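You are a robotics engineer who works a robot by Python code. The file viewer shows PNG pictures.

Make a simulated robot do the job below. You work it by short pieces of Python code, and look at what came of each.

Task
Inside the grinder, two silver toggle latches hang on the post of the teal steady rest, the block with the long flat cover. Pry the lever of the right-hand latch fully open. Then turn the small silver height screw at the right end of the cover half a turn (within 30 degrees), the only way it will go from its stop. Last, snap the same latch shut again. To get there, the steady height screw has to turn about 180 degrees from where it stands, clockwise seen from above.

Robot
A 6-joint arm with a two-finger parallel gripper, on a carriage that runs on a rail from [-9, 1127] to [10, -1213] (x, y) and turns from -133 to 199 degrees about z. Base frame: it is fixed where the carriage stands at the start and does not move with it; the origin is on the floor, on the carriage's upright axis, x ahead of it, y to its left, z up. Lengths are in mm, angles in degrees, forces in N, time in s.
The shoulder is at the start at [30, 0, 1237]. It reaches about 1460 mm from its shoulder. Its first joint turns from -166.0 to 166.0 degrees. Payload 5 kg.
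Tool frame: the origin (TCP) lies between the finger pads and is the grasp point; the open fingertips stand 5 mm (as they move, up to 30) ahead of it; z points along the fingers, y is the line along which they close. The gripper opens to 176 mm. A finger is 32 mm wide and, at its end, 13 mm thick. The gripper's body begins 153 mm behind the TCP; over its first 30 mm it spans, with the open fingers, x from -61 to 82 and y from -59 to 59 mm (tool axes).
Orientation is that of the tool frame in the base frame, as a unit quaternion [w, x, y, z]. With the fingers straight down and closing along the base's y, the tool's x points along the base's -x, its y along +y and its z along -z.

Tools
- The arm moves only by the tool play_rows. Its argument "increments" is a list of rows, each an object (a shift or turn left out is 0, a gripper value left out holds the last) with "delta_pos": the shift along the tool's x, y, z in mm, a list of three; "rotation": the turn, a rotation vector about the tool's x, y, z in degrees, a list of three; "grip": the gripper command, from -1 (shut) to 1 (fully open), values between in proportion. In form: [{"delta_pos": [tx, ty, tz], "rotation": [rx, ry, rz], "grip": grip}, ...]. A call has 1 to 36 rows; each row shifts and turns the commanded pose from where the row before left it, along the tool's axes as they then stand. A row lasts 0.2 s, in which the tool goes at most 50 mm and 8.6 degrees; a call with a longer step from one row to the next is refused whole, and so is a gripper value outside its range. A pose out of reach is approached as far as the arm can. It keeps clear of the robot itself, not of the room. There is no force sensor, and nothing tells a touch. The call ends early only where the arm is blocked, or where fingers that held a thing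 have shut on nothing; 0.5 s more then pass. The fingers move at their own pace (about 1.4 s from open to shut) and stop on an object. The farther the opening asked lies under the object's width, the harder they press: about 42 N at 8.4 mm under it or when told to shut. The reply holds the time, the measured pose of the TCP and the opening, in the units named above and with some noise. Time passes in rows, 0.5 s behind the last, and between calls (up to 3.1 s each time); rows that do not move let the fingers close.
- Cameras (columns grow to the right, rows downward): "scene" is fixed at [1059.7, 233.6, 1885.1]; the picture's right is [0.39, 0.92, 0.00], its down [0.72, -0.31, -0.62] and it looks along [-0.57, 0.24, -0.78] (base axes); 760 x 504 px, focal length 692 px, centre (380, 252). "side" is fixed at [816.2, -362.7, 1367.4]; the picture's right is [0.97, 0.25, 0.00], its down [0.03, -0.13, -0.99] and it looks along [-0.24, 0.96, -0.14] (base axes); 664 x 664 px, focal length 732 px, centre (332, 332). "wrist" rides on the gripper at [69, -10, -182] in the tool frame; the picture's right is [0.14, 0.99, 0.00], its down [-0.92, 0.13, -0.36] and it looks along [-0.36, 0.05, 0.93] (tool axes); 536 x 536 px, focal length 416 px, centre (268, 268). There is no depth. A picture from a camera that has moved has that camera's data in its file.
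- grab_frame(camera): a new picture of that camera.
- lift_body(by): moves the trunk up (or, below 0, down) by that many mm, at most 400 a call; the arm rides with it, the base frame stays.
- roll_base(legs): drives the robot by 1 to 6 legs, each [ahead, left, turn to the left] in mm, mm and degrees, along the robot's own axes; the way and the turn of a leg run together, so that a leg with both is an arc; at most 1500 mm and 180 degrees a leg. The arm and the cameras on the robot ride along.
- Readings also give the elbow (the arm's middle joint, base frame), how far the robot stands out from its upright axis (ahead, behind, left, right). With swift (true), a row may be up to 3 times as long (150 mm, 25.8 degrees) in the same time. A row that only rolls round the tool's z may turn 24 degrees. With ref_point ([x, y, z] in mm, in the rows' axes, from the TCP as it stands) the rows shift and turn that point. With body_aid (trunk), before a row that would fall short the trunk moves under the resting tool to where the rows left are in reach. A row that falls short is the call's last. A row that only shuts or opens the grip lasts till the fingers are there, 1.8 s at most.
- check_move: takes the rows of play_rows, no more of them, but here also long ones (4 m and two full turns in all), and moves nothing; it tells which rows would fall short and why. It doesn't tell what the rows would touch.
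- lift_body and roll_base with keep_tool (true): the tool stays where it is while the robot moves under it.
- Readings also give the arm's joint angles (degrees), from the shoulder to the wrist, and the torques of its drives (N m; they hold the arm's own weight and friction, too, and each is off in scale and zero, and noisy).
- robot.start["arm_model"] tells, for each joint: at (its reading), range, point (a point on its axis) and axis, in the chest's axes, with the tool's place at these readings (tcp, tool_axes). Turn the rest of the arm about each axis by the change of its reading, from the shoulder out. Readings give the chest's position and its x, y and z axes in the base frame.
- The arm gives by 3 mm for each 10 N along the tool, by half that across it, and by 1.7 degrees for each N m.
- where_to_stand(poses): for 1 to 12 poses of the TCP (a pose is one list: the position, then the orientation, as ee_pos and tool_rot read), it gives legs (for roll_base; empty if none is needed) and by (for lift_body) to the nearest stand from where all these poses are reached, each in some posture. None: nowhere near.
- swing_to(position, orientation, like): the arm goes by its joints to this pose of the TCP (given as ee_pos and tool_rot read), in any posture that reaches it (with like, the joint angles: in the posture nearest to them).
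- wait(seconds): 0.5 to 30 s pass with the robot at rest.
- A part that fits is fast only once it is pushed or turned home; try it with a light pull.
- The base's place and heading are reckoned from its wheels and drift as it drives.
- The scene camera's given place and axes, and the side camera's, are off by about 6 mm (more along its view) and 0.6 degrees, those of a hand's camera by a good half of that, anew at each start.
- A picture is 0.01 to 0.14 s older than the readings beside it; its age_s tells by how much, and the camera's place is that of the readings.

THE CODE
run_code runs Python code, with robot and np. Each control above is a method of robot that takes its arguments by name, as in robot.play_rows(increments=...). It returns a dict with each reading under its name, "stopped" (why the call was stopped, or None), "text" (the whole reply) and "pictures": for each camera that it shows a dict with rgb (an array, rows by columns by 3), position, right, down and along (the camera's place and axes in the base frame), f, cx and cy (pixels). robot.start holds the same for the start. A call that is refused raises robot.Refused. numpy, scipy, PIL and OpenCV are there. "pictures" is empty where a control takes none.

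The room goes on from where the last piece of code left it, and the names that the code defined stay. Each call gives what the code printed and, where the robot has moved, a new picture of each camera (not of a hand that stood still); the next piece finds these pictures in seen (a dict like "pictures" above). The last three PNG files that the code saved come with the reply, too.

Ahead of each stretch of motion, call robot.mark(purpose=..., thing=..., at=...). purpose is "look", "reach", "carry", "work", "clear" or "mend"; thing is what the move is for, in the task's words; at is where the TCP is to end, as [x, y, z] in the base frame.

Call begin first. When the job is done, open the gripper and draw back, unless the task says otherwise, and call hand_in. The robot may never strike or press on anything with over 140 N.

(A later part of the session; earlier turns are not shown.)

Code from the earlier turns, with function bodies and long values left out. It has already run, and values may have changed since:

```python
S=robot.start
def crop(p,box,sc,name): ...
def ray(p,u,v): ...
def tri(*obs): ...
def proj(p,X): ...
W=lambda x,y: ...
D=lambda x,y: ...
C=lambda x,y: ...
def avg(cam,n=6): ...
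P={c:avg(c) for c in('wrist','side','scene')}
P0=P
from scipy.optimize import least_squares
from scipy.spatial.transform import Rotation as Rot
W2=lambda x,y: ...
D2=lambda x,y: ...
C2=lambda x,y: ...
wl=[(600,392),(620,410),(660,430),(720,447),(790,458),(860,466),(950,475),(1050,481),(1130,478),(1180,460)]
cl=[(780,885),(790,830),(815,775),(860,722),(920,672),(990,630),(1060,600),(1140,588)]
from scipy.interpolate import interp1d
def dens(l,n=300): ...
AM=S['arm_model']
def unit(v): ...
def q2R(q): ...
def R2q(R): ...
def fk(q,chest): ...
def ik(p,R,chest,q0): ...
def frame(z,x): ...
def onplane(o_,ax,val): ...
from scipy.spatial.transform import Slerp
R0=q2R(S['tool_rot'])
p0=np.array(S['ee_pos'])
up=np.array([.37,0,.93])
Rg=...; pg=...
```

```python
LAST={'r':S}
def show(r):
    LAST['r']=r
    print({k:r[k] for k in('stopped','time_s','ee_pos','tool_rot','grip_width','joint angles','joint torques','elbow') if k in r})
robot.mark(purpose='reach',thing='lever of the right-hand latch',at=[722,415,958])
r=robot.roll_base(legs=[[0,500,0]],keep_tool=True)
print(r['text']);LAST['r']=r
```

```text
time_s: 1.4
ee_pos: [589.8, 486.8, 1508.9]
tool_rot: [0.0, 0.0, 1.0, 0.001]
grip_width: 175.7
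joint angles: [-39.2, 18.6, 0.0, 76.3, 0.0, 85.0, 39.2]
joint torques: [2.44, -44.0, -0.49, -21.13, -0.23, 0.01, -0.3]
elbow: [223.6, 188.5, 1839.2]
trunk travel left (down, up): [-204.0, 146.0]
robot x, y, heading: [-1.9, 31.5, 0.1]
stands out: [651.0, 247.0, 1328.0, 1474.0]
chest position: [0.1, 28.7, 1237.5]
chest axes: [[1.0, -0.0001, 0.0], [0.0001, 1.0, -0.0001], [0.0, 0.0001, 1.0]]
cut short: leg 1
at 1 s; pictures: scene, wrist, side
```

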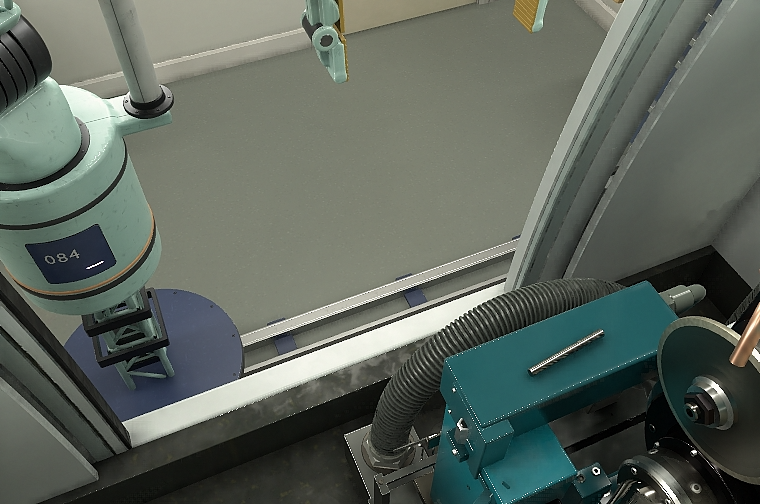

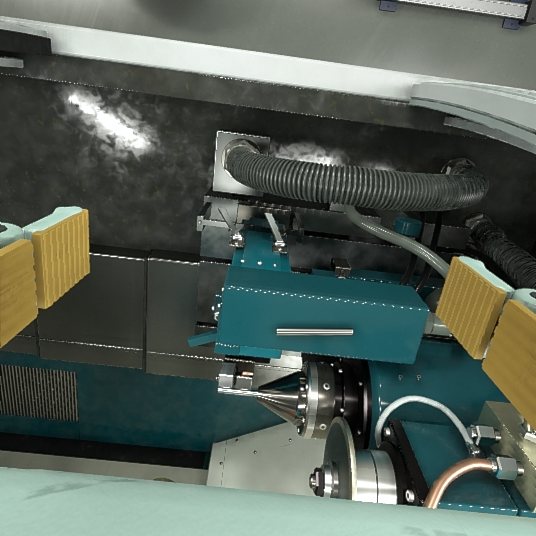

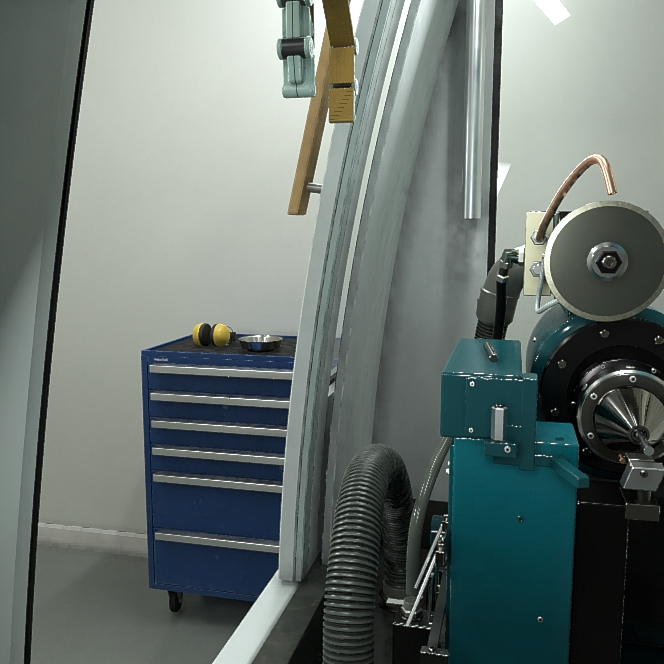

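```python
print({k:v for k,v in r.items() if k not in('pictures','text')})
for y in(1300,1500,1800):
    w=robot.where_to_stand(poses=[[600,y,1100,0,0,1,0]]);print({k:v for k,v in w.items() if k!='pictures'})
```

```text
{'stopped': None, 'time_s': 1.4, 'ee_pos': [589.8, 486.8, 1508.9], 'tool_rot': [0.0, 0.0, 1.0, 0.001], 'grip_width': 175.7, 'joint angles': [-39.2, 18.6, 0.0, 76.3, 0.0, 85.0, 39.2], 'joint torques': [2.44, -44.0, -0.49, -21.13, -0.23, 0.01, -0.3], 'elbow': [223.6, 188.5, 1839.2], 'trunk travel left (down, up)': [-204.0, 146.0], 'robot x, y, heading': [-1.9, 31.5, 0.1], 'stands out': [651.0, 247.0, 1328.0, 1474.0], 'chest position': [0.1, 28.7, 1237.5], 'chest axes': [[1.0, -0.0001, 0.0], [0.0001, 1.0, -0.0001], [0.0, 0.0001, 1.0]], 'cut short': 'leg 1'}
{'stopped': None, 'text': 'legs: [[-5.3, 607.9, 0.0]]\nby: 0.0', 'legs': [[-5.3, 607.9, 0.0]], 'by': 0.0}
{'stopped': None, 'text': 'legs: [[-7.1, 829.9, 0.0]]\nby: 0.0', 'legs': [[-7.1, 829.9, 0.0]], 'by': 0.0}
{'stopped': None, 'text': 'legs: [[-9.2, 1093.5, 0.0]]\nby: 100.0', 'legs': [[-9.2, 1093.5, 0.0]], 'by': 100.0}
at 1 s; pictures: scene, wrist, side
```

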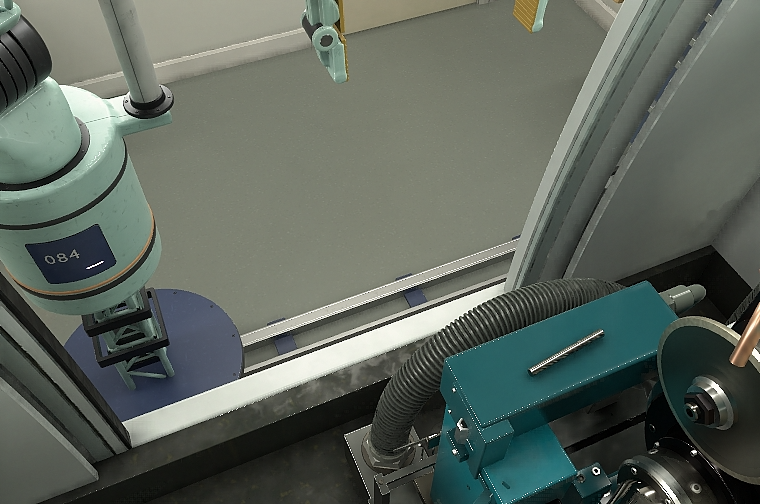

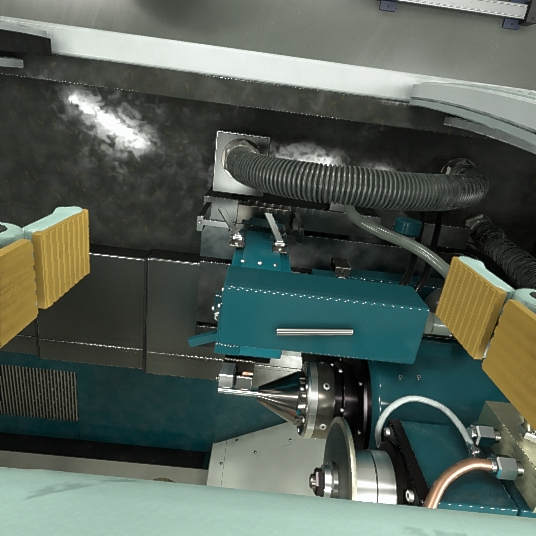

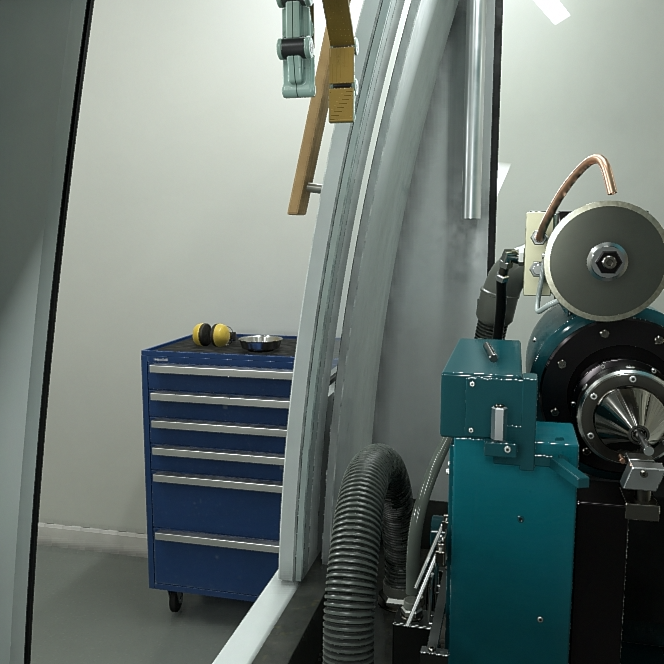

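```python
r=robot.roll_base(legs=[[-3.9,460,0]],keep_tool=True)
print(r['text']);LAST['r']=r
```

```text
time_s: 2.5
ee_pos: [590.0, 485.7, 1508.1]
tool_rot: [0.0, 0.0, 1.0, 0.001]
grip_width: 175.7
joint angles: [-39.0, 18.4, 0.0, 76.7, 0.0, 84.9, 39.0]
joint torques: [1.73, -43.92, -1.66, -21.04, 0.05, -0.17, -0.26]
elbow: [225.5, 188.0, 1839.9]
trunk travel left (down, up): [-204.0, 146.0]
robot x, y, heading: [0.9, 33.5, -0.3]
stands out: [651.0, 247.0, 1324.0, 1478.0]
chest position: [-0.6, 34.0, 1238.2]
chest axes: [[1.0, -0.0002, 0.0], [0.0002, 1.0, 0.0001], [0.0, -0.0001, 1.0]]
cut short: leg 1
at 3 s; pictures: scene, wrist, side
```

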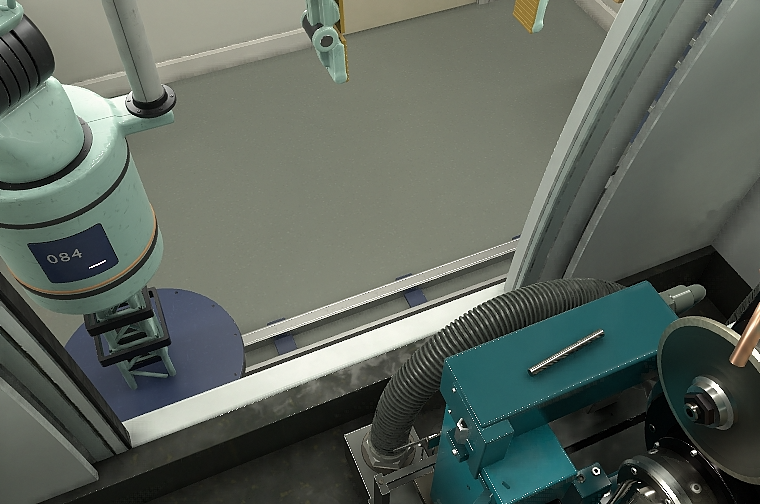

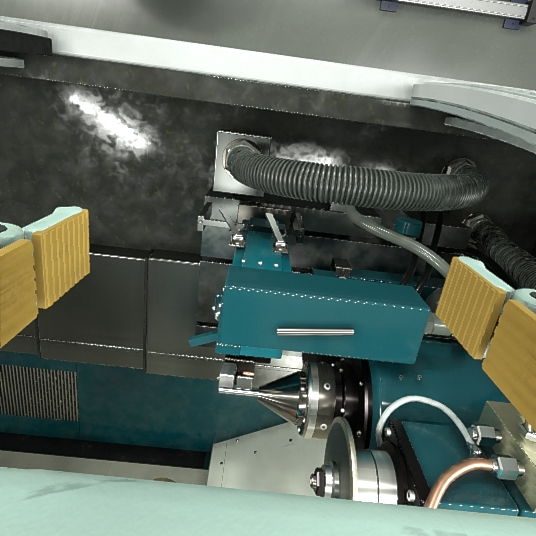

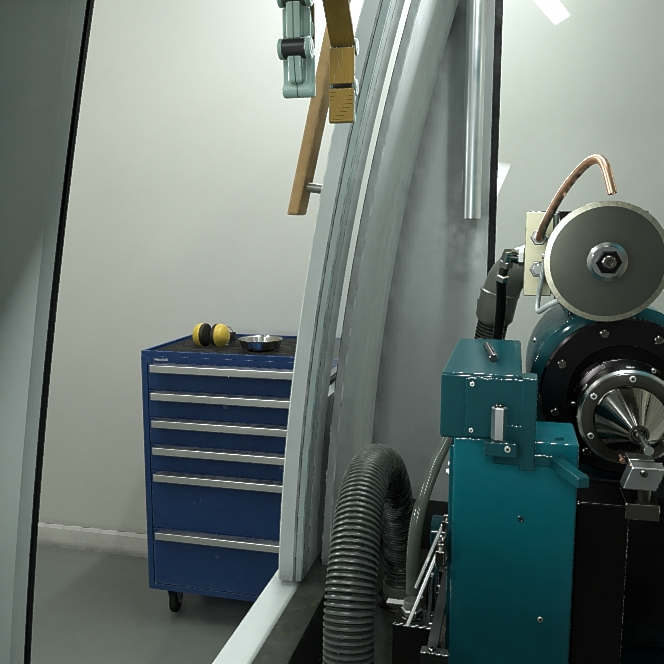

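```python
for d in([0,-100,0],[100,0,0],[0,-450,0],[-100,0,0],[-60,-300,150]):
    w=robot.check_move(increments=[{'delta_pos':d}]);print(d,w['text'])
```

```text
[0, -100, 0] would fall short: row 1 (row 1: the arm would meet the robot's body; short by 98.0 mm and 0.0 degrees; the last pose is in reach with the trunk moved by -200.0 mm; with body_aid the robot looks for a place from which the rows are in reach)
[100, 0, 0] would fall short: row 1 (row 1: the arm would meet the robot's body; short by 100.0 mm and 0.0 degrees; no clear posture reaches the last pose from here; it does with the tool turned by [-21.0, 21.0, 0.0] degrees about the base axes; with body_aid the robot looks for a place from which the rows are in reach)
[0, -450, 0] would fall short: row 1 (row 1: the arm would meet the robot's body; short by 448.0 mm and 0.0 degrees; another posture of the arm reaches the last pose; with body_aid the robot looks for a place from which the rows are in reach)
[-100, 0, 0] every row is in reach
[-60, -300, 150] would fall short: row 1 (row 1: the arm would meet the robot's body; short by 336.0 mm and 0.0 degrees; another posture of the arm reaches the last pose; with body_aid the robot looks for a place from which the rows are in reach)
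at 3 s; pictures: scene, wrist, side
```

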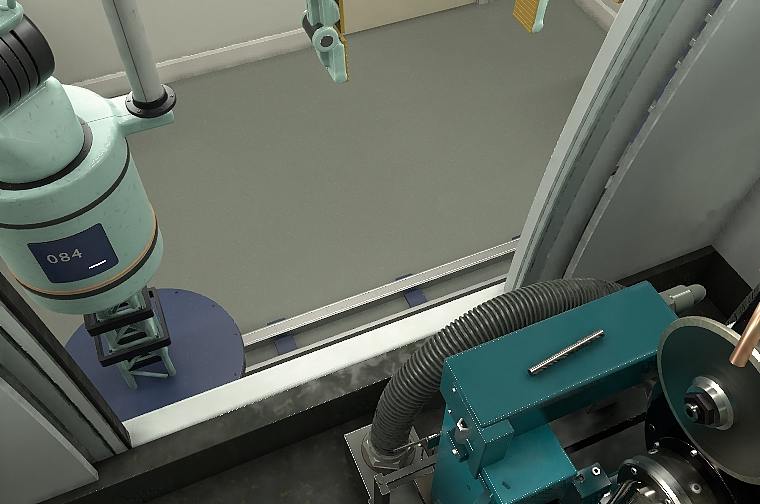

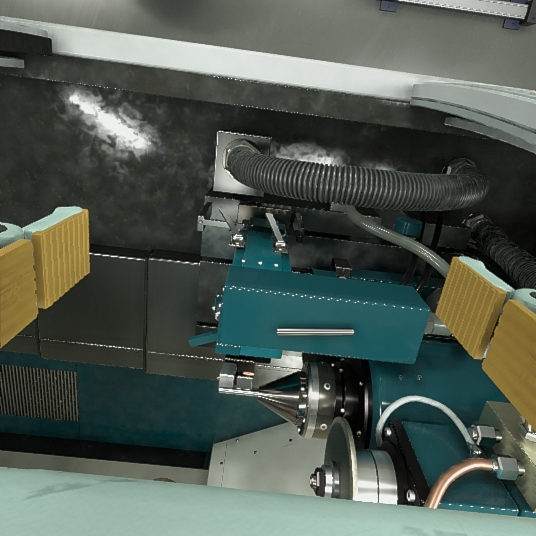

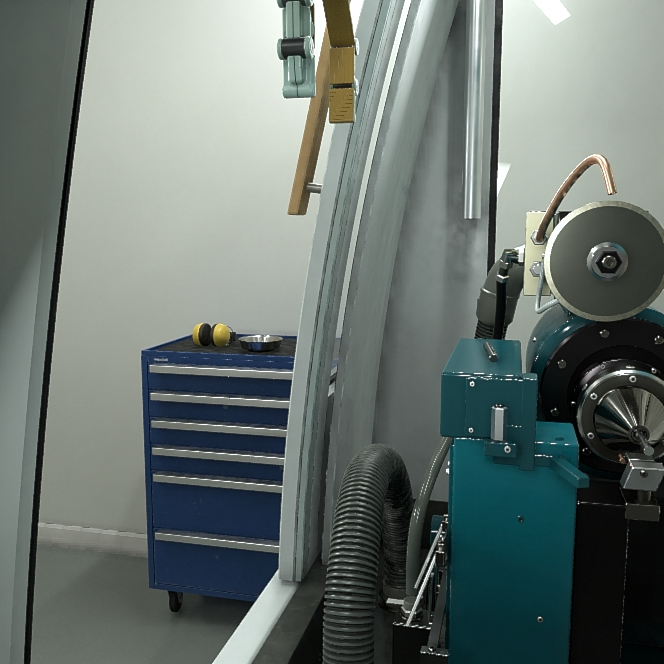

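```python
def cur():
    r=LAST['r'];return np.array(r['ee_pos'],float),q2R(r['tool_rot'])
def rows_from(poses,start,grips=None):
    p,R=start;rows=[]
    for i,(pn,Rn) in enumerate(poses):
        row={'delta_pos':[float(v) for v in R.T@(np.array(pn)-p)],'rotation':[float(v) for v in np.degrees(Rot.from_matrix(R.T@Rn).as_rotvec())]}
        if grips is not None and grips[i] is not None: row['grip']=float(grips[i])
        rows.append(row);p,R=np.array(pn,float),Rn
    return rows
def G(w): return float(np.clip(w/88.-1,-1,1))
def line(a,b,step=35,ang=7,ease=True,nmin=1):
    (pa,Ra),(pb,Rb)=a,b;pa=np.array(pa,float);pb=np.array(pb,float)
    rv=Rot.from_matrix(Ra.T@Rb).as_rotvec()
    n=max(np.linalg.norm(pb-pa)/step,np.degrees(np.linalg.norm(rv))/ang)
    n=max(nmin,int(np.ceil(n*(1.3 if ease else 1))))
    t=np.arange(1,n+1)/n
    if ease: t=t-0.3*np.sin(2*np.pi*t)/(2*np.pi)
    return [(pa+(pb-pa)*s,Ra@Rot.from_rotvec(rv*s).as_matrix()) for s in t]
def wcam(p,R):
    return dict(position=p+R@np.array([69,-10,-182.]),right=R@np.array([.138,.9905,0]),down=R@np.array([-.923,.1288,-.3626]),along=R@np.array([-.3592,.0495,.932]),f=415.6,cx=268,cy=268)
sl=Slerp([0,1],Rot.from_matrix([R0,Rg]))
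for s in(.3,.4,.5):
  for pv in([665,385,1090],[675,380,1060]):
    Rv=sl(s).as_matrix();pv=np.array(pv,float)
    q,_=ik(pv,Rv,np.array([0,34,1237]),LAST['r']['joint angles']);pts=fk(q,np.array([0,34,1237]))[2]
    q2,_=ik(pv,Rv,np.array([-4,490,1237]),q)
    c=wcam(pv,Rv)
    print(s,pv,'z',Rv[:,2],'x',Rv[:,0],'q',q,'elbow',pts[3][0],'wrist',pts[5][0],'q2',q2,'cam',c['position'],proj(c,[737,453,997]),proj(c,[708,412,924]),proj(c,[799,443,1170]))
    sh=np.array([4,-456,0])
    print('   ',robot.check_move(increments=rows_from([(pv,Rv),(pv+sh,Rv),(pg+sh-60*Rg[:,2],Rg),(pg+sh,Rg)],cur()))['text'])
```

```text
0.3 [ 665.  385. 1090.] z [-0.31  0.31 -0.9 ] x [-0.82  0.39  0.41] q [-18.66  38.41   0.   101.04  27.9   56.11  26.81] elbow [ 445.81  174.39 1718.01] wrist [ 767.92  283.21 1389.89] q2 [ 15.58  37.87   0.   102.29  13.69  63.37   2.8 ] cam [ 659.68  347.5  1281.18] [365.9  330.72] [278.71 308.96] [636.12 584.63]
    every row is in reach
0.3 [ 675.  380. 1060.] z [-0.31  0.31 -0.9 ] x [-0.82  0.39  0.41] q [-18.08  40.77   0.   100.65  28.33  54.54  25.28] elbow [ 465.68  176.21 1699.53] wrist [ 777.92  278.21 1359.89] q2 [ 15.73  40.43   0.   101.47  13.83  61.7    2.22] cam [ 669.68  342.5  1251.18] [386.34 318.62] [287.82 297.26] [766.23 623.8 ]
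    every row is in reach
0.4 [ 665.  385. 1090.] z [-0.36  0.43 -0.83] x [-0.69  0.47  0.55] q [-15.47  40.28   0.   100.79  35.71  60.34  28.09] elbow [ 467.89  155.15 1703.43] wrist [ 786.46  243.37 1365.82] q2 [17.97 41.19  0.   98.64 17.99 71.06  8.02] cam [ 677.28  332.22 1277.21] [373.74 330.32] [282.16 330.11] [712.41 499.89]
    every row is in reach
0.4 [ 675.  380. 1060.] z [-0.36  0.43 -0.83] x [-0.69  0.47  0.55] q [-14.93  42.71   0.   100.2   36.07  59.06  26.53] elbow [ 487.66  155.98 1683.82] wrist [ 796.46  238.37 1335.82] q2 [18.09 43.75  0.   97.62 18.09 69.63  7.44] cam [ 687.28  327.22 1247.21] [391.77 311.07] [289.46 314.38] [854.78 493.25]
    every row is in reach
0.5 [ 665.  385. 1090.] z [-0.39  0.55 -0.74] x [-0.54  0.52  0.66] q [-12.48  42.09   0.   101.55  43.4   63.88  29.58] elbow [ 487.7   135.29 1688.92] wrist [ 795.36  203.45 1336.85] q2 [20.43 44.33  0.   96.01 22.54 77.58 13.58] cam [ 691.62  314.9  1269.9 ] [381.41 328.14] [289.64 350.53] [759.68 391.17]
    every row is in reach
0.5 [ 675.  380. 1060.] z [-0.39  0.55 -0.74] x [-0.54  0.52  0.66] q [-11.97  44.58   0.   100.75  43.68  62.86  28.03] elbow [ 507.41  135.21 1668.06] wrist [ 805.36  198.45 1306.85] q2 [20.51 46.91  0.   94.77 22.6  76.36 13.  ] cam [ 701.62  309.9  1239.9 ] [395.46 302.45] [294.35 330.99] [892.52 336.5 ]
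    every row is in reach
at 3 s; pictures: scene, wrist, side
```

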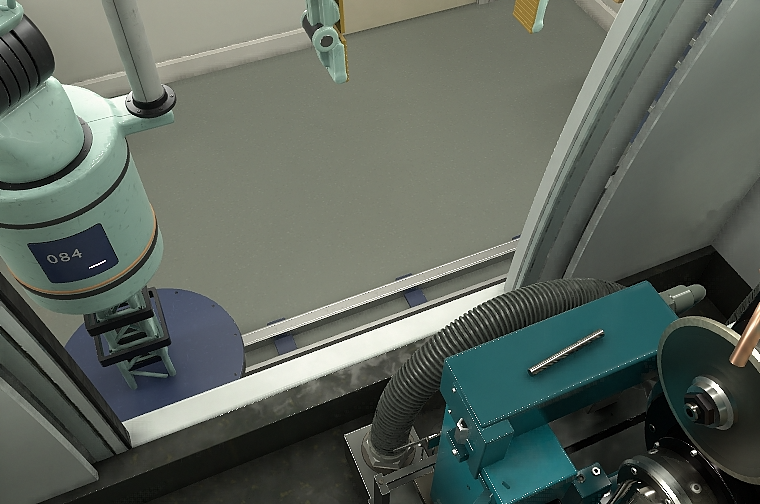

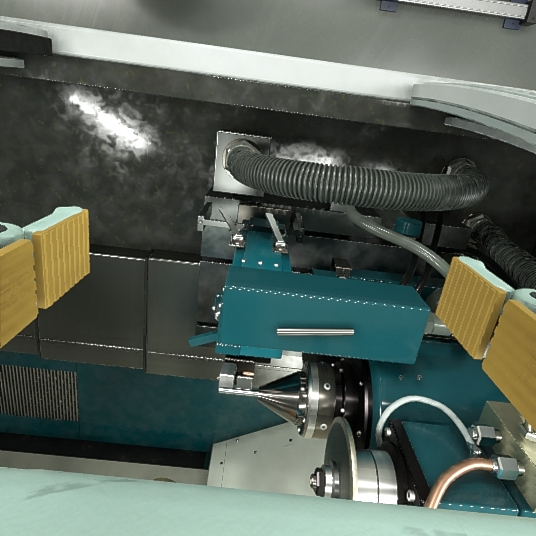

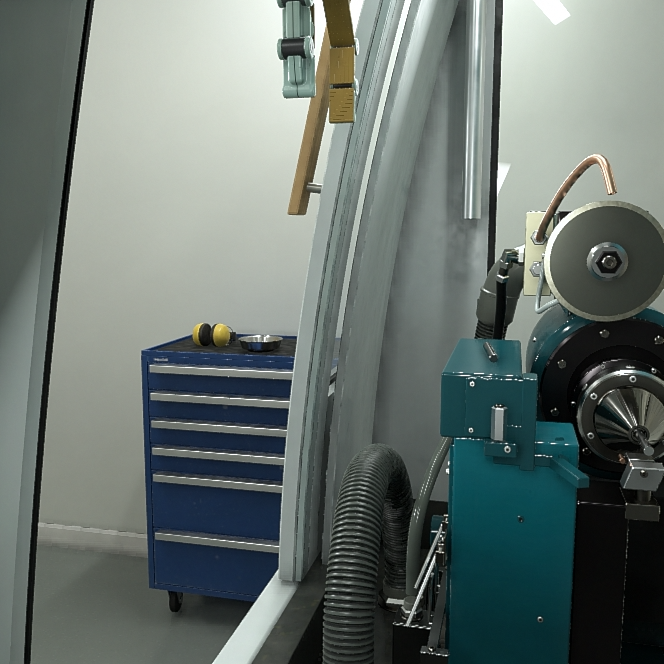

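```python
for pv,z,x in[([675,375,1050],[.15,.5,-.85],[-.8,.55,.2]),([680,370,1030],[.25,.55,-.8],[-.7,.6,.2]),([680,370,1030],[.25,.55,-.8],[-.4,.8,.4])]:
    Rv=frame(z,x);pv=np.array(pv,float)
    q,_=ik(pv,Rv,np.array([0,34,1237]),LAST['r']['joint angles']);pts=fk(q,np.array([0,34,1237]))[2]
    q2,_=ik(pv,Rv,np.array([-4,490,1237]),q)
    c=wcam(pv,Rv)
    print(pv,'z',Rv[:,2],'x',Rv[:,0],'q',q,'elbow',pts[3][0],'wrist',pts[5][0],'q2',q2,'cam',c['position'],proj(c,[737,453,997]),proj(c,[708,412,924]),proj(c,[799,443,1170]))
    sh=np.array([4,-456,0])
    print('   ',robot.check_move(increments=rows_from([(pv,Rv),(pv+sh,Rv),(pg+sh-60*Rg[:,2],Rg),(pg+sh,Rg)],cur()))['text'])
```

```text
[ 675.  375. 1050.] z [ 0.15  0.5  -0.85] x [-0.8   0.56  0.19] q [-16.3   33.84   0.   123.77  82.09  26.3  -22.72] elbow [ 413.06  146.01 1751.49] wrist [ 624.94  208.06 1333.75] q2 [ 25.21  35.81   0.   118.36  49.57  42.84 -29.52] cam [ 586.35  316.01 1213.24] [351.72 250.44] [240.33 238.03] [675.02 450.65]
    would fall short: row 1, 2, 3 (row 1: the arm would meet the robot's body; short by 468.0 mm and 48.0 degrees; another posture of the arm reaches the last pose; with body_aid the robot looks for a place from which the rows are in reach)
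[ 680.  370. 1030.] z [ 0.25  0.55 -0.8 ] x [-0.74  0.64  0.21] q [-15.12  35.92   0.   128.49 -71.53 -29.32 135.2 ] elbow [ 433.06  142.91 1736.66] wrist [ 596.98  187.29 1295.74] q2 [  27.94   38.22    0.    121.   -117.84  -42.85  141.56] cam [ 577.27  308.84 1183.92] [361.09 226.04] [238.88 226.73] [732.25 391.62]
    would fall short: row 1, 2, 3 (row 1: the arm would meet the robot's body; short by 493.0 mm and 56.0 degrees; another posture of the arm reaches the last pose; with body_aid the robot looks for a place from which the rows are in reach)
[ 680.  370. 1030.] z [ 0.25  0.55 -0.8 ] x [-0.41  0.81  0.42] q [-15.12  35.92   0.   128.48 108.49  29.33 -20.19] elbow [ 433.07  142.91 1736.65] wrist [ 596.96  187.28 1295.72] q2 [ 27.94  38.22   0.   120.99  62.18  42.86 -13.83] cam [ 597.33  323.49 1200.26] [358.65 186.76] [249.12 237.04] [828.41 189.93]
    would fall short: row 1, 2, 3 (row 1: the arm would meet the robot's body; short by 480.0 mm and 74.0 degrees; another posture of the arm reaches the last pose; with body_aid the robot looks for a place from which the rows are in reach)
at 3 s; pictures: scene, wrist, side
```

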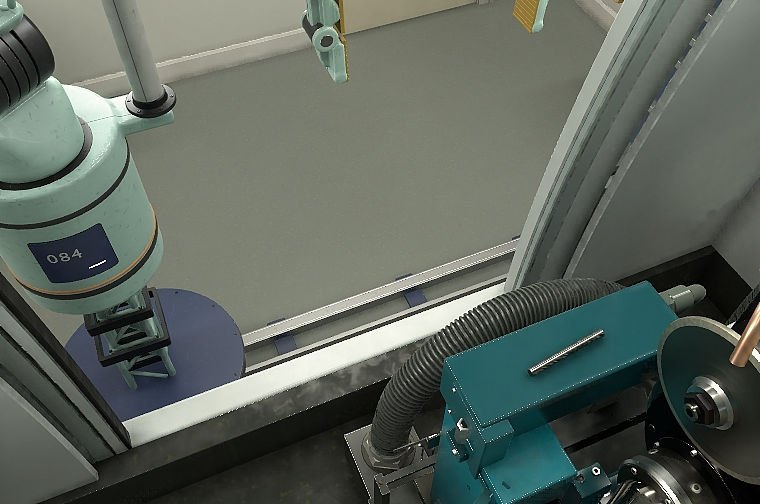

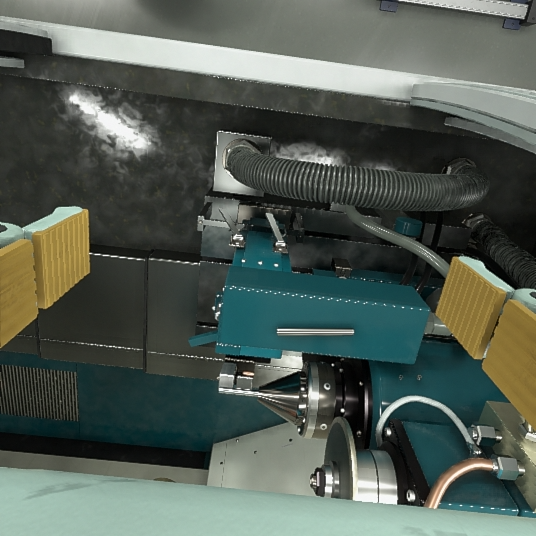

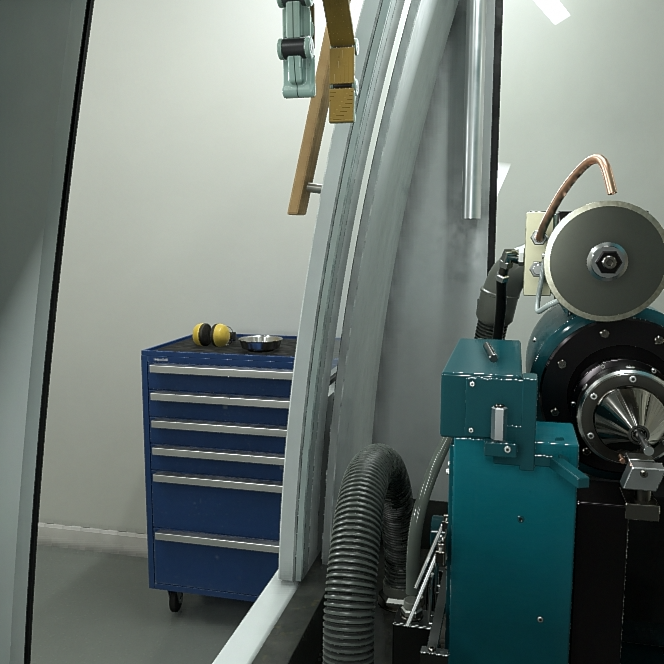

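```python
def bez(a,ctrl,b,step=35,ang=7,nmin=1,rot_span=(0,1)):
    (pa,Ra),(pb,Rb)=a,b
    cp=np.array([pa]+list(ctrl)+[pb],float)
    def ev(t):
        c=cp.copy()
        while len(c)>1: c=c[:-1]*(1-t)+c[1:]*t
        return c[0]
    T=np.linspace(0,1,200);X=np.array([ev(t) for t in T]);L=np.r_[0,np.cumsum(np.linalg.norm(np.diff(X,axis=0),axis=1))]
    rv=Rot.from_matrix(Ra.T@Rb).as_rotvec()
    n=max(nmin,int(np.ceil(1.3*max(L[-1]/step,np.degrees(np.linalg.norm(rv))/ang/(rot_span[1]-rot_span[0])))))
    t=np.arange(1,n+1)/n;t=t-0.3*np.sin(2*np.pi*t)/(2*np.pi)
    return [(ev(np.interp(s*L[-1],L,T)),Ra@Rot.from_rotvec(rv*np.clip((s-rot_span[0])/(rot_span[1]-rot_span[0]),0,1)).as_matrix()) for s in t]
pv=np.array([678,372,1045.]);Rv=frame([.08,.52,-.85],[-.7,.6,.3])
path=bez(cur(),[[680,420,1400]],(pv,Rv),step=42)
rows=rows_from(path,cur(),[G(30)]*len(path))
sh=np.array([4,-456,0])
t=robot.check_move(increments=rows_from(path+[(pv+sh,Rv),(pg+sh-60*Rg[:,2],Rg)],cur()))['text'];print(t,len(rows))
q=LAST['r']['joint angles'];ch=np.array([0,34,1237])
for p_,R_ in path[::3]+[path[-1]]:
    q,_=ik(p_,R_,ch,q);pts=fk(q,ch)[2];print(p_,q,pts[3][0],pts[5][0])
if t.startswith('every'):
    robot.mark(purpose='reach',thing='lever of the right-hand latch',at=list(pv))
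    show(robot.play_rows(increments=rows))
```

```text
every row is in reach 16
[ 601.9   476.78 1492.12] [-37.1   18.34   0.    78.88   1.42  82.13  38.85] [ 227.13  183.04 1839.42] [ 603.77  467.97 1825.  ]
[ 633.81  449.71 1426.48] [-31.75  18.78   0.    86.48   6.46  72.27  38.76] [ 244.04  166.43 1837.52] [ 639.94  411.51 1757.23]
[ 659.17  421.56 1326.41] [-25.95  20.49   0.    97.34  15.02  57.98  36.82] [ 272.36  151.9  1829.74] [ 665.26  343.15 1649.99]
[ 672.93  397.88 1211.39] [-20.77  24.54   0.   108.42  29.7   42.87  28.62] [ 320.51  144.13 1809.24] [ 671.07  277.12 1521.71]
[ 677.45  382.01 1115.1 ] [-17.15  30.02   0.   116.26  50.86  33.24  12.05] [ 377.77  141.3  1776.93] [ 663.04  229.39 1410.71]
[ 678.  372. 1045.] [-14.85  35.36   0.   120.95  72.86  30.31  -7.02] [ 428.82  139.7  1740.73] [ 651.37  198.76 1328.14]
[ 678.  372. 1045.] [-14.85  35.36   0.   120.95  72.86  30.31  -7.02] [ 428.82  139.7  1740.73] [ 651.37  198.76 1328.14]
{'stopped': None, 'time_s': 6.2, 'ee_pos': [677.0, 371.1, 1046.4], 'tool_rot': [-0.064, 0.367, 0.89, 0.265], 'grip_width': 30.5, 'joint angles': [-14.9, 35.3, 0.0, 121.0, 72.7, 30.3, -6.8], 'joint torques': [0.79, -51.16, -1.35, -11.53, 0.65, 1.05, -0.25], 'elbow': [429.5, 139.9, 1738.4]}
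at 6 s; pictures: scene, wrist, side
```

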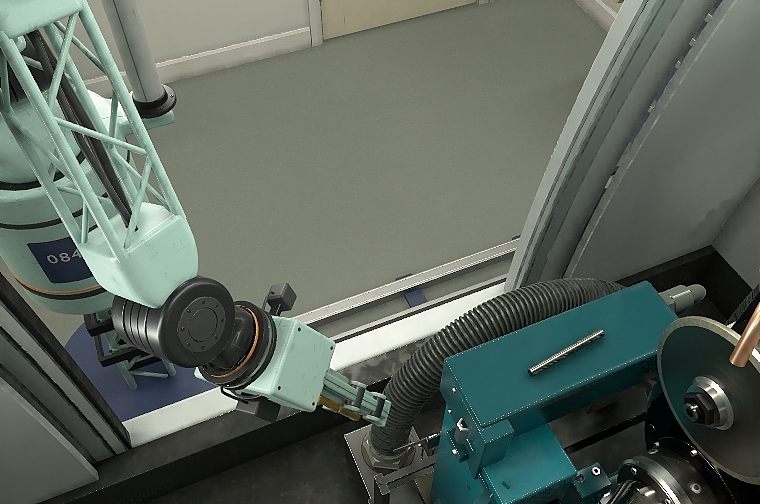

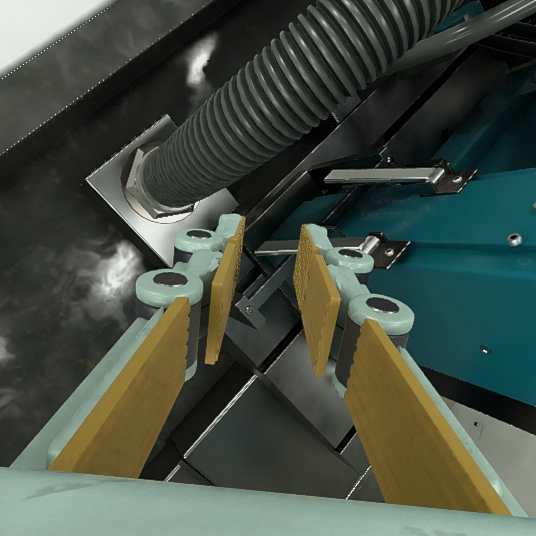

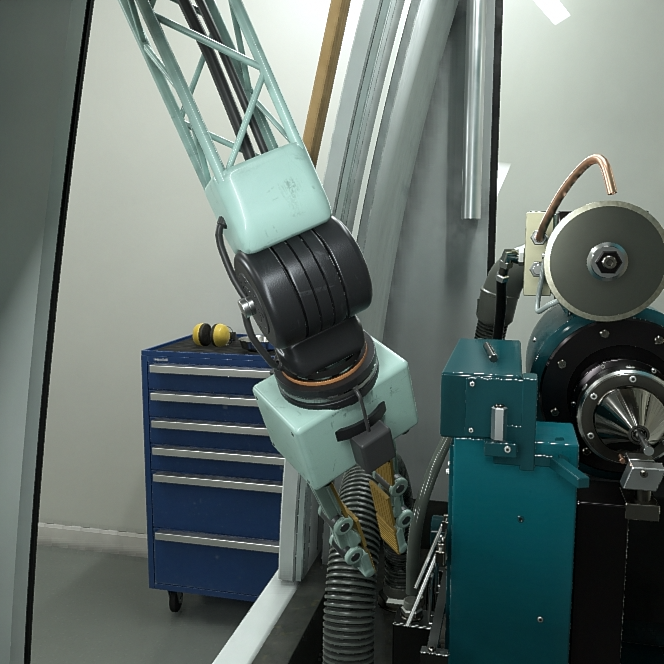

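```python
P1={c:avg(c,4) for c in('wrist','side','scene')}
r=robot.roll_base(legs=[[-3.9,450,0]],keep_tool=True)
print(r['text']);LAST['r']=r
crop(P1['wrist'],(240,130,500,310),5,'a.png')
crop(P1['side'],(230,320,480,620),4,'b.png')
crop(P1['scene'],(170,260,420,460),5,'c.png')
```

```text
time_s: 15.8
ee_pos: [677.0, 373.0, 1046.6]
tool_rot: [-0.065, 0.367, 0.889, 0.264]
grip_width: 30.5
joint angles: [24.5, 37.3, 0.0, 115.3, 44.2, 46.3, -16.1]
joint torques: [2.24, -52.66, -1.52, -11.6, 0.84, 1.57, -0.24]
elbow: [416.9, 308.0, 1726.5]
trunk travel left (down, up): [-204.0, 146.0]
robot x, y, heading: [-2.9, 487.5, 0.3]
stands out: [738.0, 247.0, 873.0, 1929.0]
chest position: [-4.4, 483.5, 1236.8]
chest axes: [[1.0, 0.002, 0.0], [-0.002, 1.0, 0.0], [0.0, 0.0, 1.0]]
at 16 s; pictures: scene, wrist, side, a.png, b.png, c.png
```

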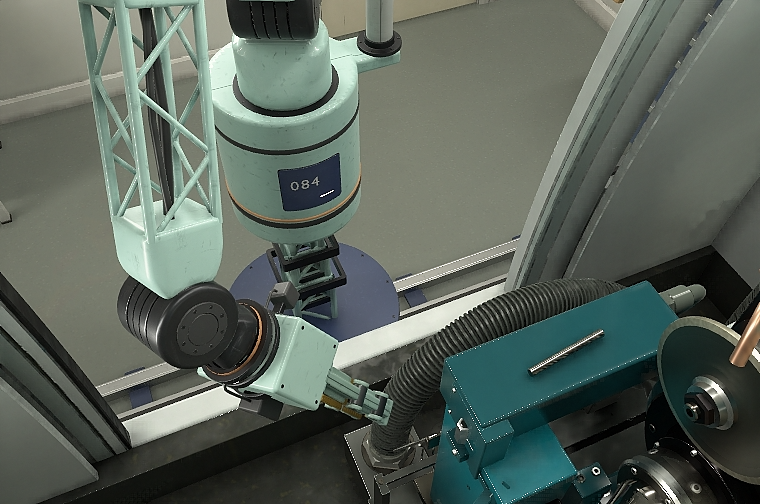

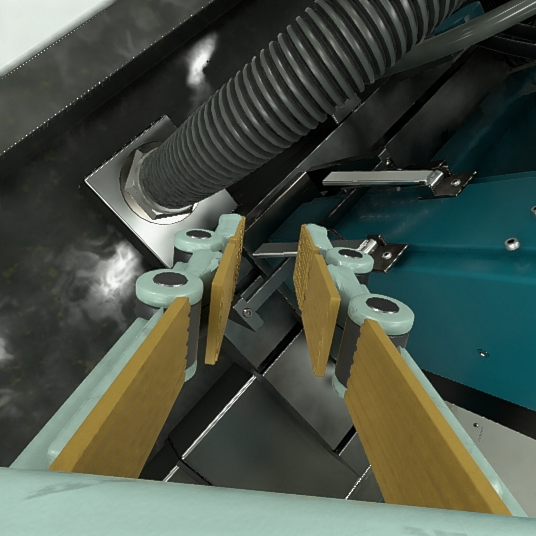

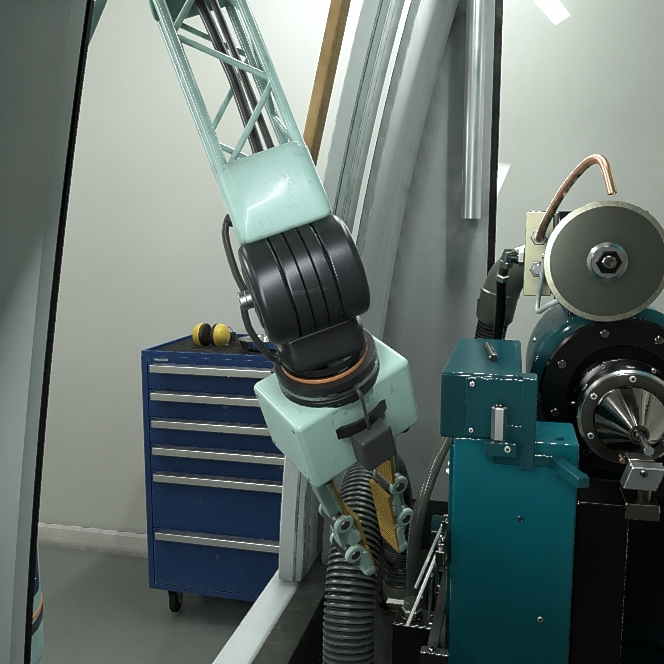

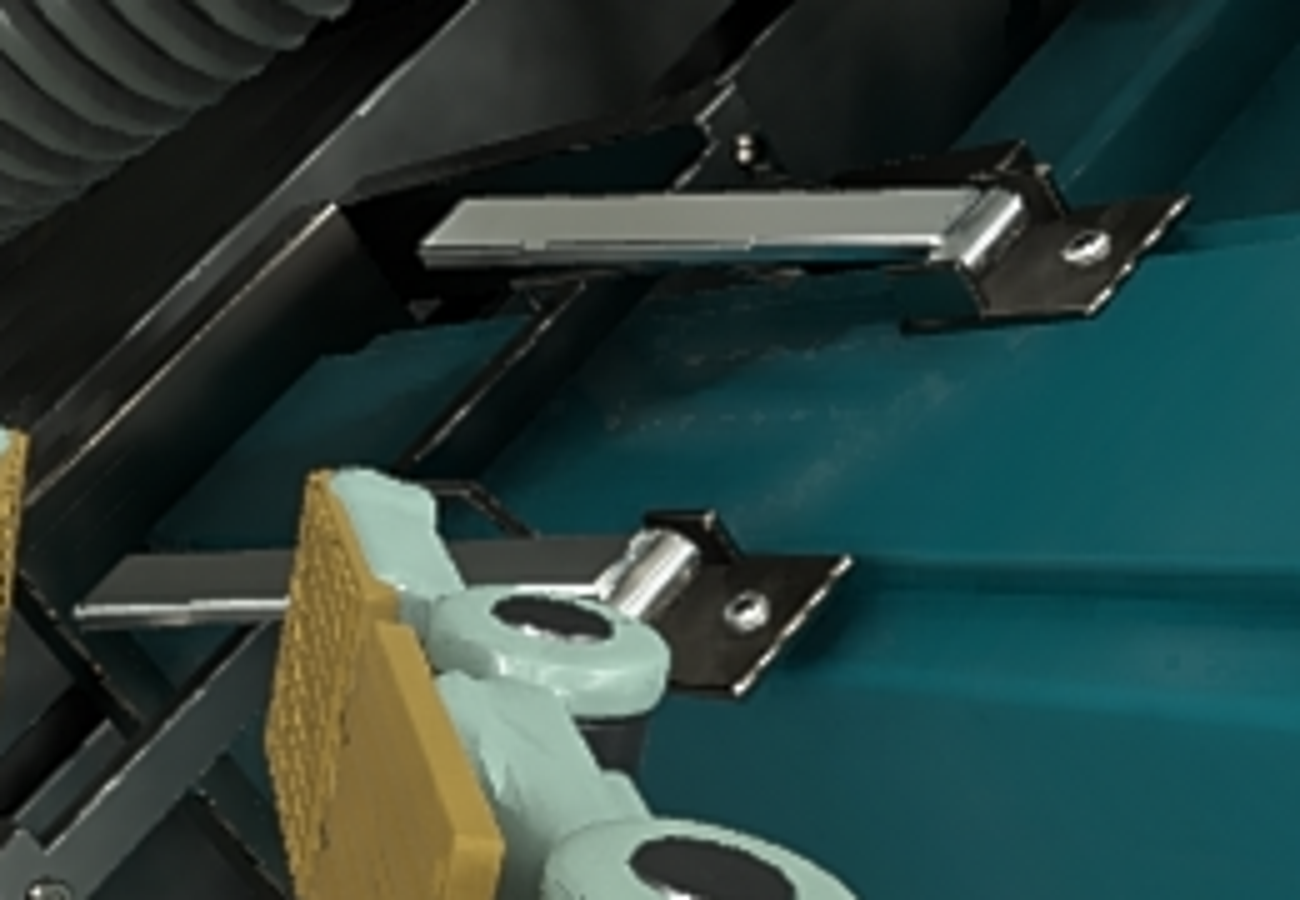

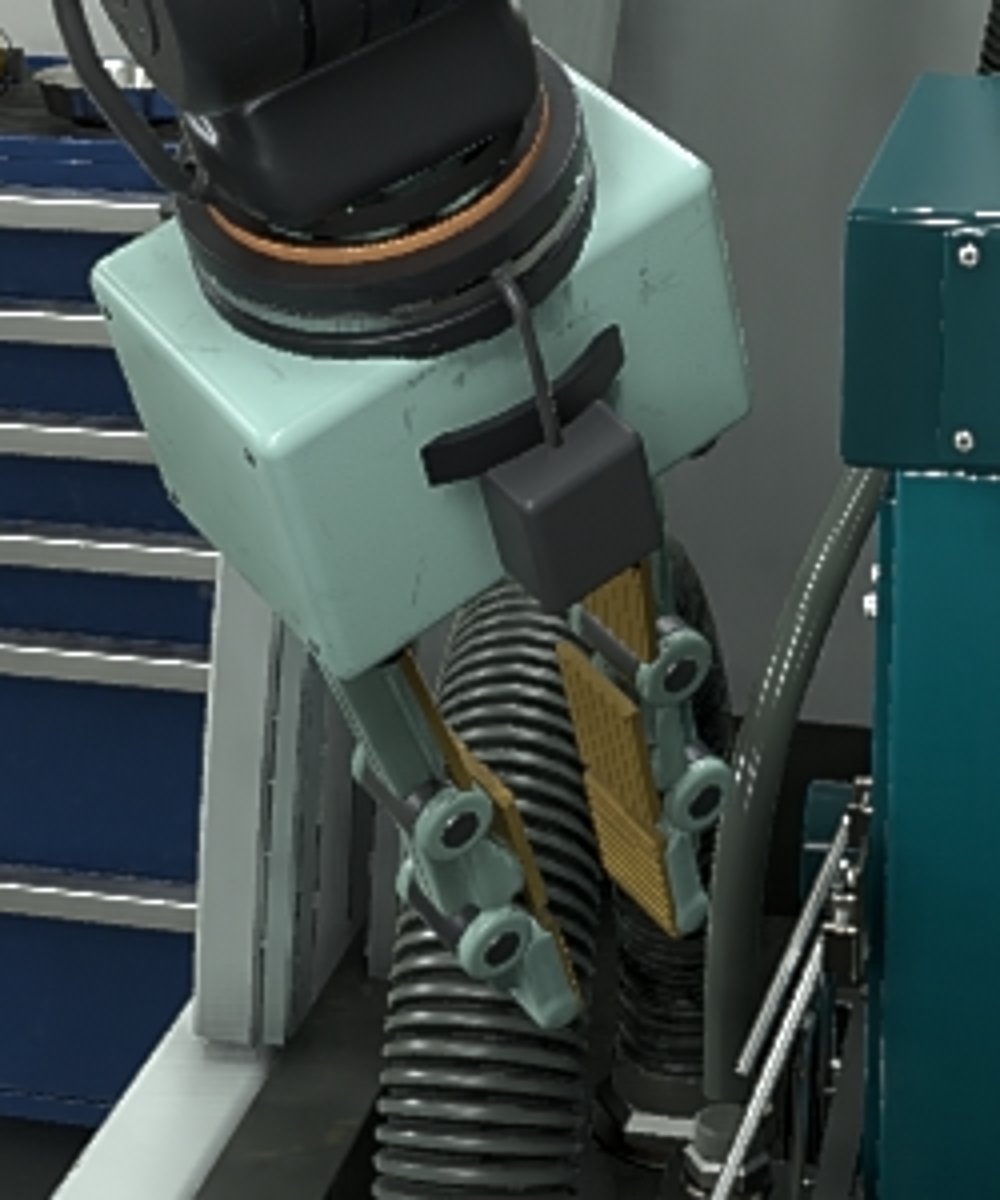

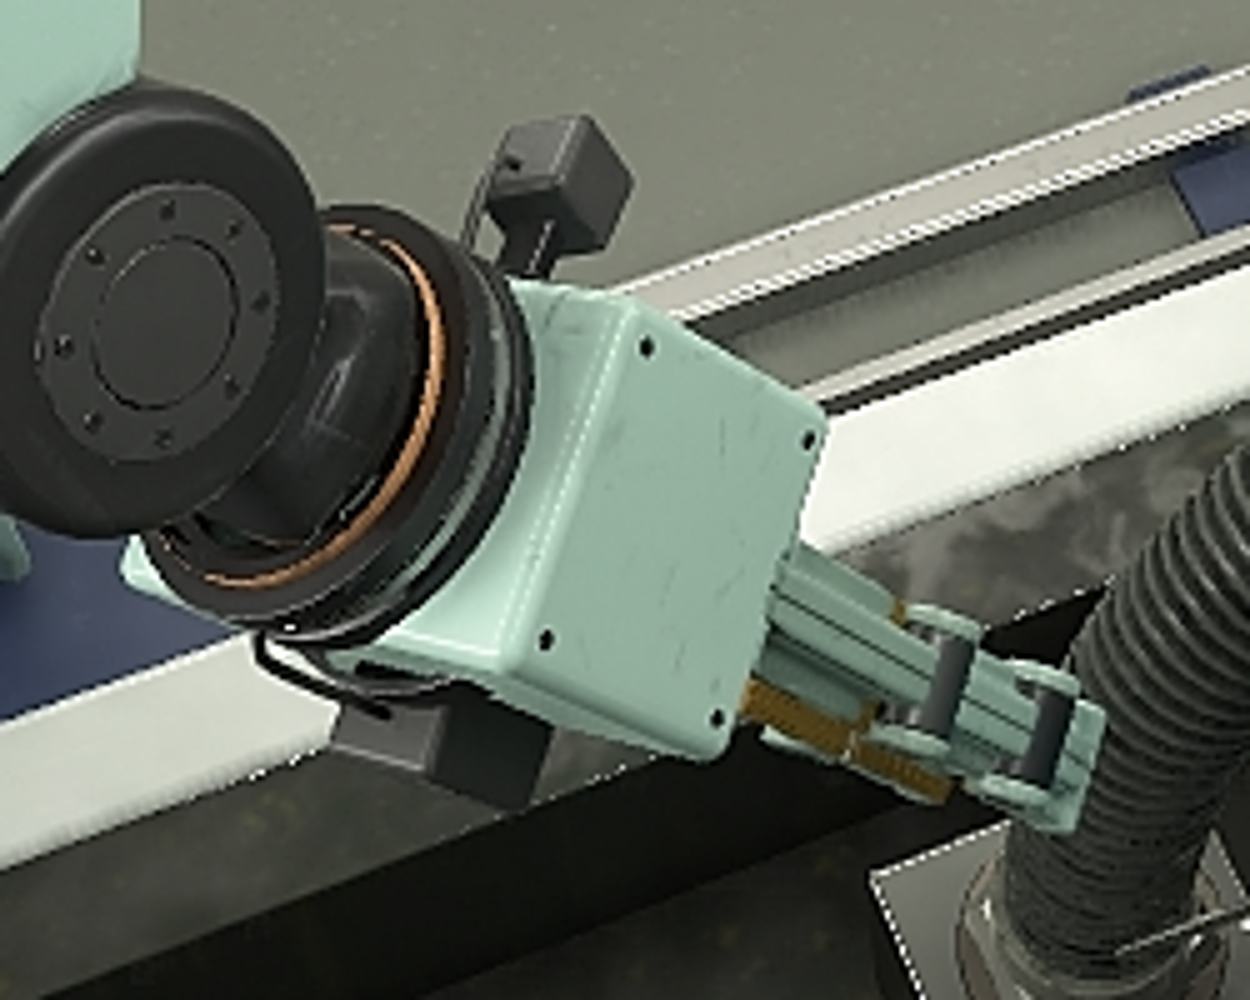

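```python
P2={c:avg(c,4) for c in('wrist','side','scene')}
A1=lambda x,y:(P1['wrist'],240+x/5,130+y/5)
A0=lambda x,y:(P0['wrist'],205+x/10,195+y/10)
for n,a_,b_ in[('L screw',(1087,247),(742,547)),('R screw',(745,610),(308,483)),('R plate -y',(737,693),(236,503)),('R plate +y',(848,560),(372,518)),('L plate -y',(1092,313),(676,565)),('L plate +y',(1188,197),(815,580)),('R tip -y',(78,608),(135,135)),('R tip +y',(122,556),(198,140)),('L tip -y',(421,245),(596,181)),('L tip +y',(461,199),(662,186)),('R pin',(655,577),(320,432)),('L pin',(985,232),(745,495)),('R lever top -y',(597,583),(280,398)),('R lever top +y',(640,535),(345,402))]:
    print(n,tri(A1(*a_),A0(*b_)))
print('bar screw',tri(A1(47,893),W(148,262)))
print('plate corner',tri((P1['wrist'],86,180),W2(543,329)))
p1=np.array([677.0,371.1,1046.4]);R1=q2R([-0.064, 0.367, 0.89, 0.265])
B1=lambda x,y:(P1['side'],230+x/4,320+y/4)
C1=lambda x,y:(P1['scene'],170+x/5,260+y/5)
def tool_on(o_,p,R,ax,val):
    o,d=ray(*o_);o=R.T@(o-p);d=R.T@d;return o+d*(val-o[ax])/d[ax]
print('tip +y finger, +x corner',tool_on(A1(310,472),p1,R1,0,16))
print('tip +y finger, -x corner',tool_on(A1(266,745),p1,R1,0,-16))
print('tip -y finger, +x corner',tool_on(A1(27,433),p1,R1,0,16))
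X,e=tri(B1(672,937),A1(266,745));print(R1.T@(X-p1),e)
X,e=tri(B1(700,797),C1(1015,800));print('knuckle',R1.T@(X-p1),e)
X,e=tri(B1(677,677),C1(912,745));print('knuckle2',R1.T@(X-p1),e)
for nm,p in(('P1',P1),('P2',P2)): print(nm,{k:v for k,v in p['wrist'].items() if k!='rgb'})
crop(P2['wrist'],(240,130,500,310),5,'a.png')
crop(P2['wrist'],(150,190,400,400),5,'b.png')
```

```text
L screw (array([ 744.6,  527.8, 1020.3]), [0.0, 0.0])
R screw (array([ 745.2,  453.2, 1014.5]), [0.1, 0.1])
R plate -y (array([ 748.7,  441.7, 1020.2]), [0.1, 0.1])
R plate +y (array([ 747.1,  465. , 1022.4]), [0.4, 0.4])
L plate -y (array([ 747.6,  516.7, 1026.4]), [0.3, 0.3])
L plate +y (array([ 746.4,  540.3, 1027.7]), [0.2, 0.2])
R tip -y (array([710.8, 410.4, 927.7]), [0.0, 0.0])
R tip +y (array([710.4, 422.1, 926.1]), [0.1, 0.1])
L tip -y (array([707.3, 496.8, 929.1]), [0.1, 0.1])
L tip +y (array([707. , 509.2, 927.5]), [0.1, 0.1])
R pin (array([ 740.4,  453.7, 1000.3]), [0.1, 0.1])
L pin (array([ 740. ,  528. , 1005.4]), [0.1, 0.1])
R lever top -y (array([735.3, 446.3, 999.2]), [0.5, 0.5])
R lever top +y (array([735.6, 457.2, 997.5]), [0.2, 0.2])
bar screw (array([742.5, 377.5, 924.9]), [0.6, 0.6])
plate corner (array([588.5, 375.4, 743.6]), [0.7, 0.7])
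tip +y finger, +x corner [16.   15.87 22.29]
tip +y finger, -x corner [-16.    16.71  26.69]
tip -y finger, +x corner [ 16.   -13.03  22.78]
[-17.34  15.08  31.3 ] [2.2, 2.2]
knuckle [-13.37  30.82 -11.44] [2.5, 2.5]
knuckle2 [-13.1   31.45 -60.35] [3.5, 3.5]
P1 {'position': array([ 606.7,  313.9, 1218.8]), 'right': array([0.58, 0.67, 0.46]), 'down': array([ 0.73, -0.68,  0.08]), 'along': array([ 0.37,  0.29, -0.88]), 'f': 415.6, 'cx': 268.0, 'cy': 268.0, 'age_s': 0.036}
P2 {'position': array([ 607.2,  316.3, 1218.4]), 'right': array([0.58, 0.67, 0.46]), 'down': array([ 0.73, -0.68,  0.08]), 'along': array([ 0.37,  0.29, -0.88]), 'f': 415.6, 'cx': 268.0, 'cy': 268.0, 'age_s': 0.029}
at 16 s; pictures: a.png, b.png
```

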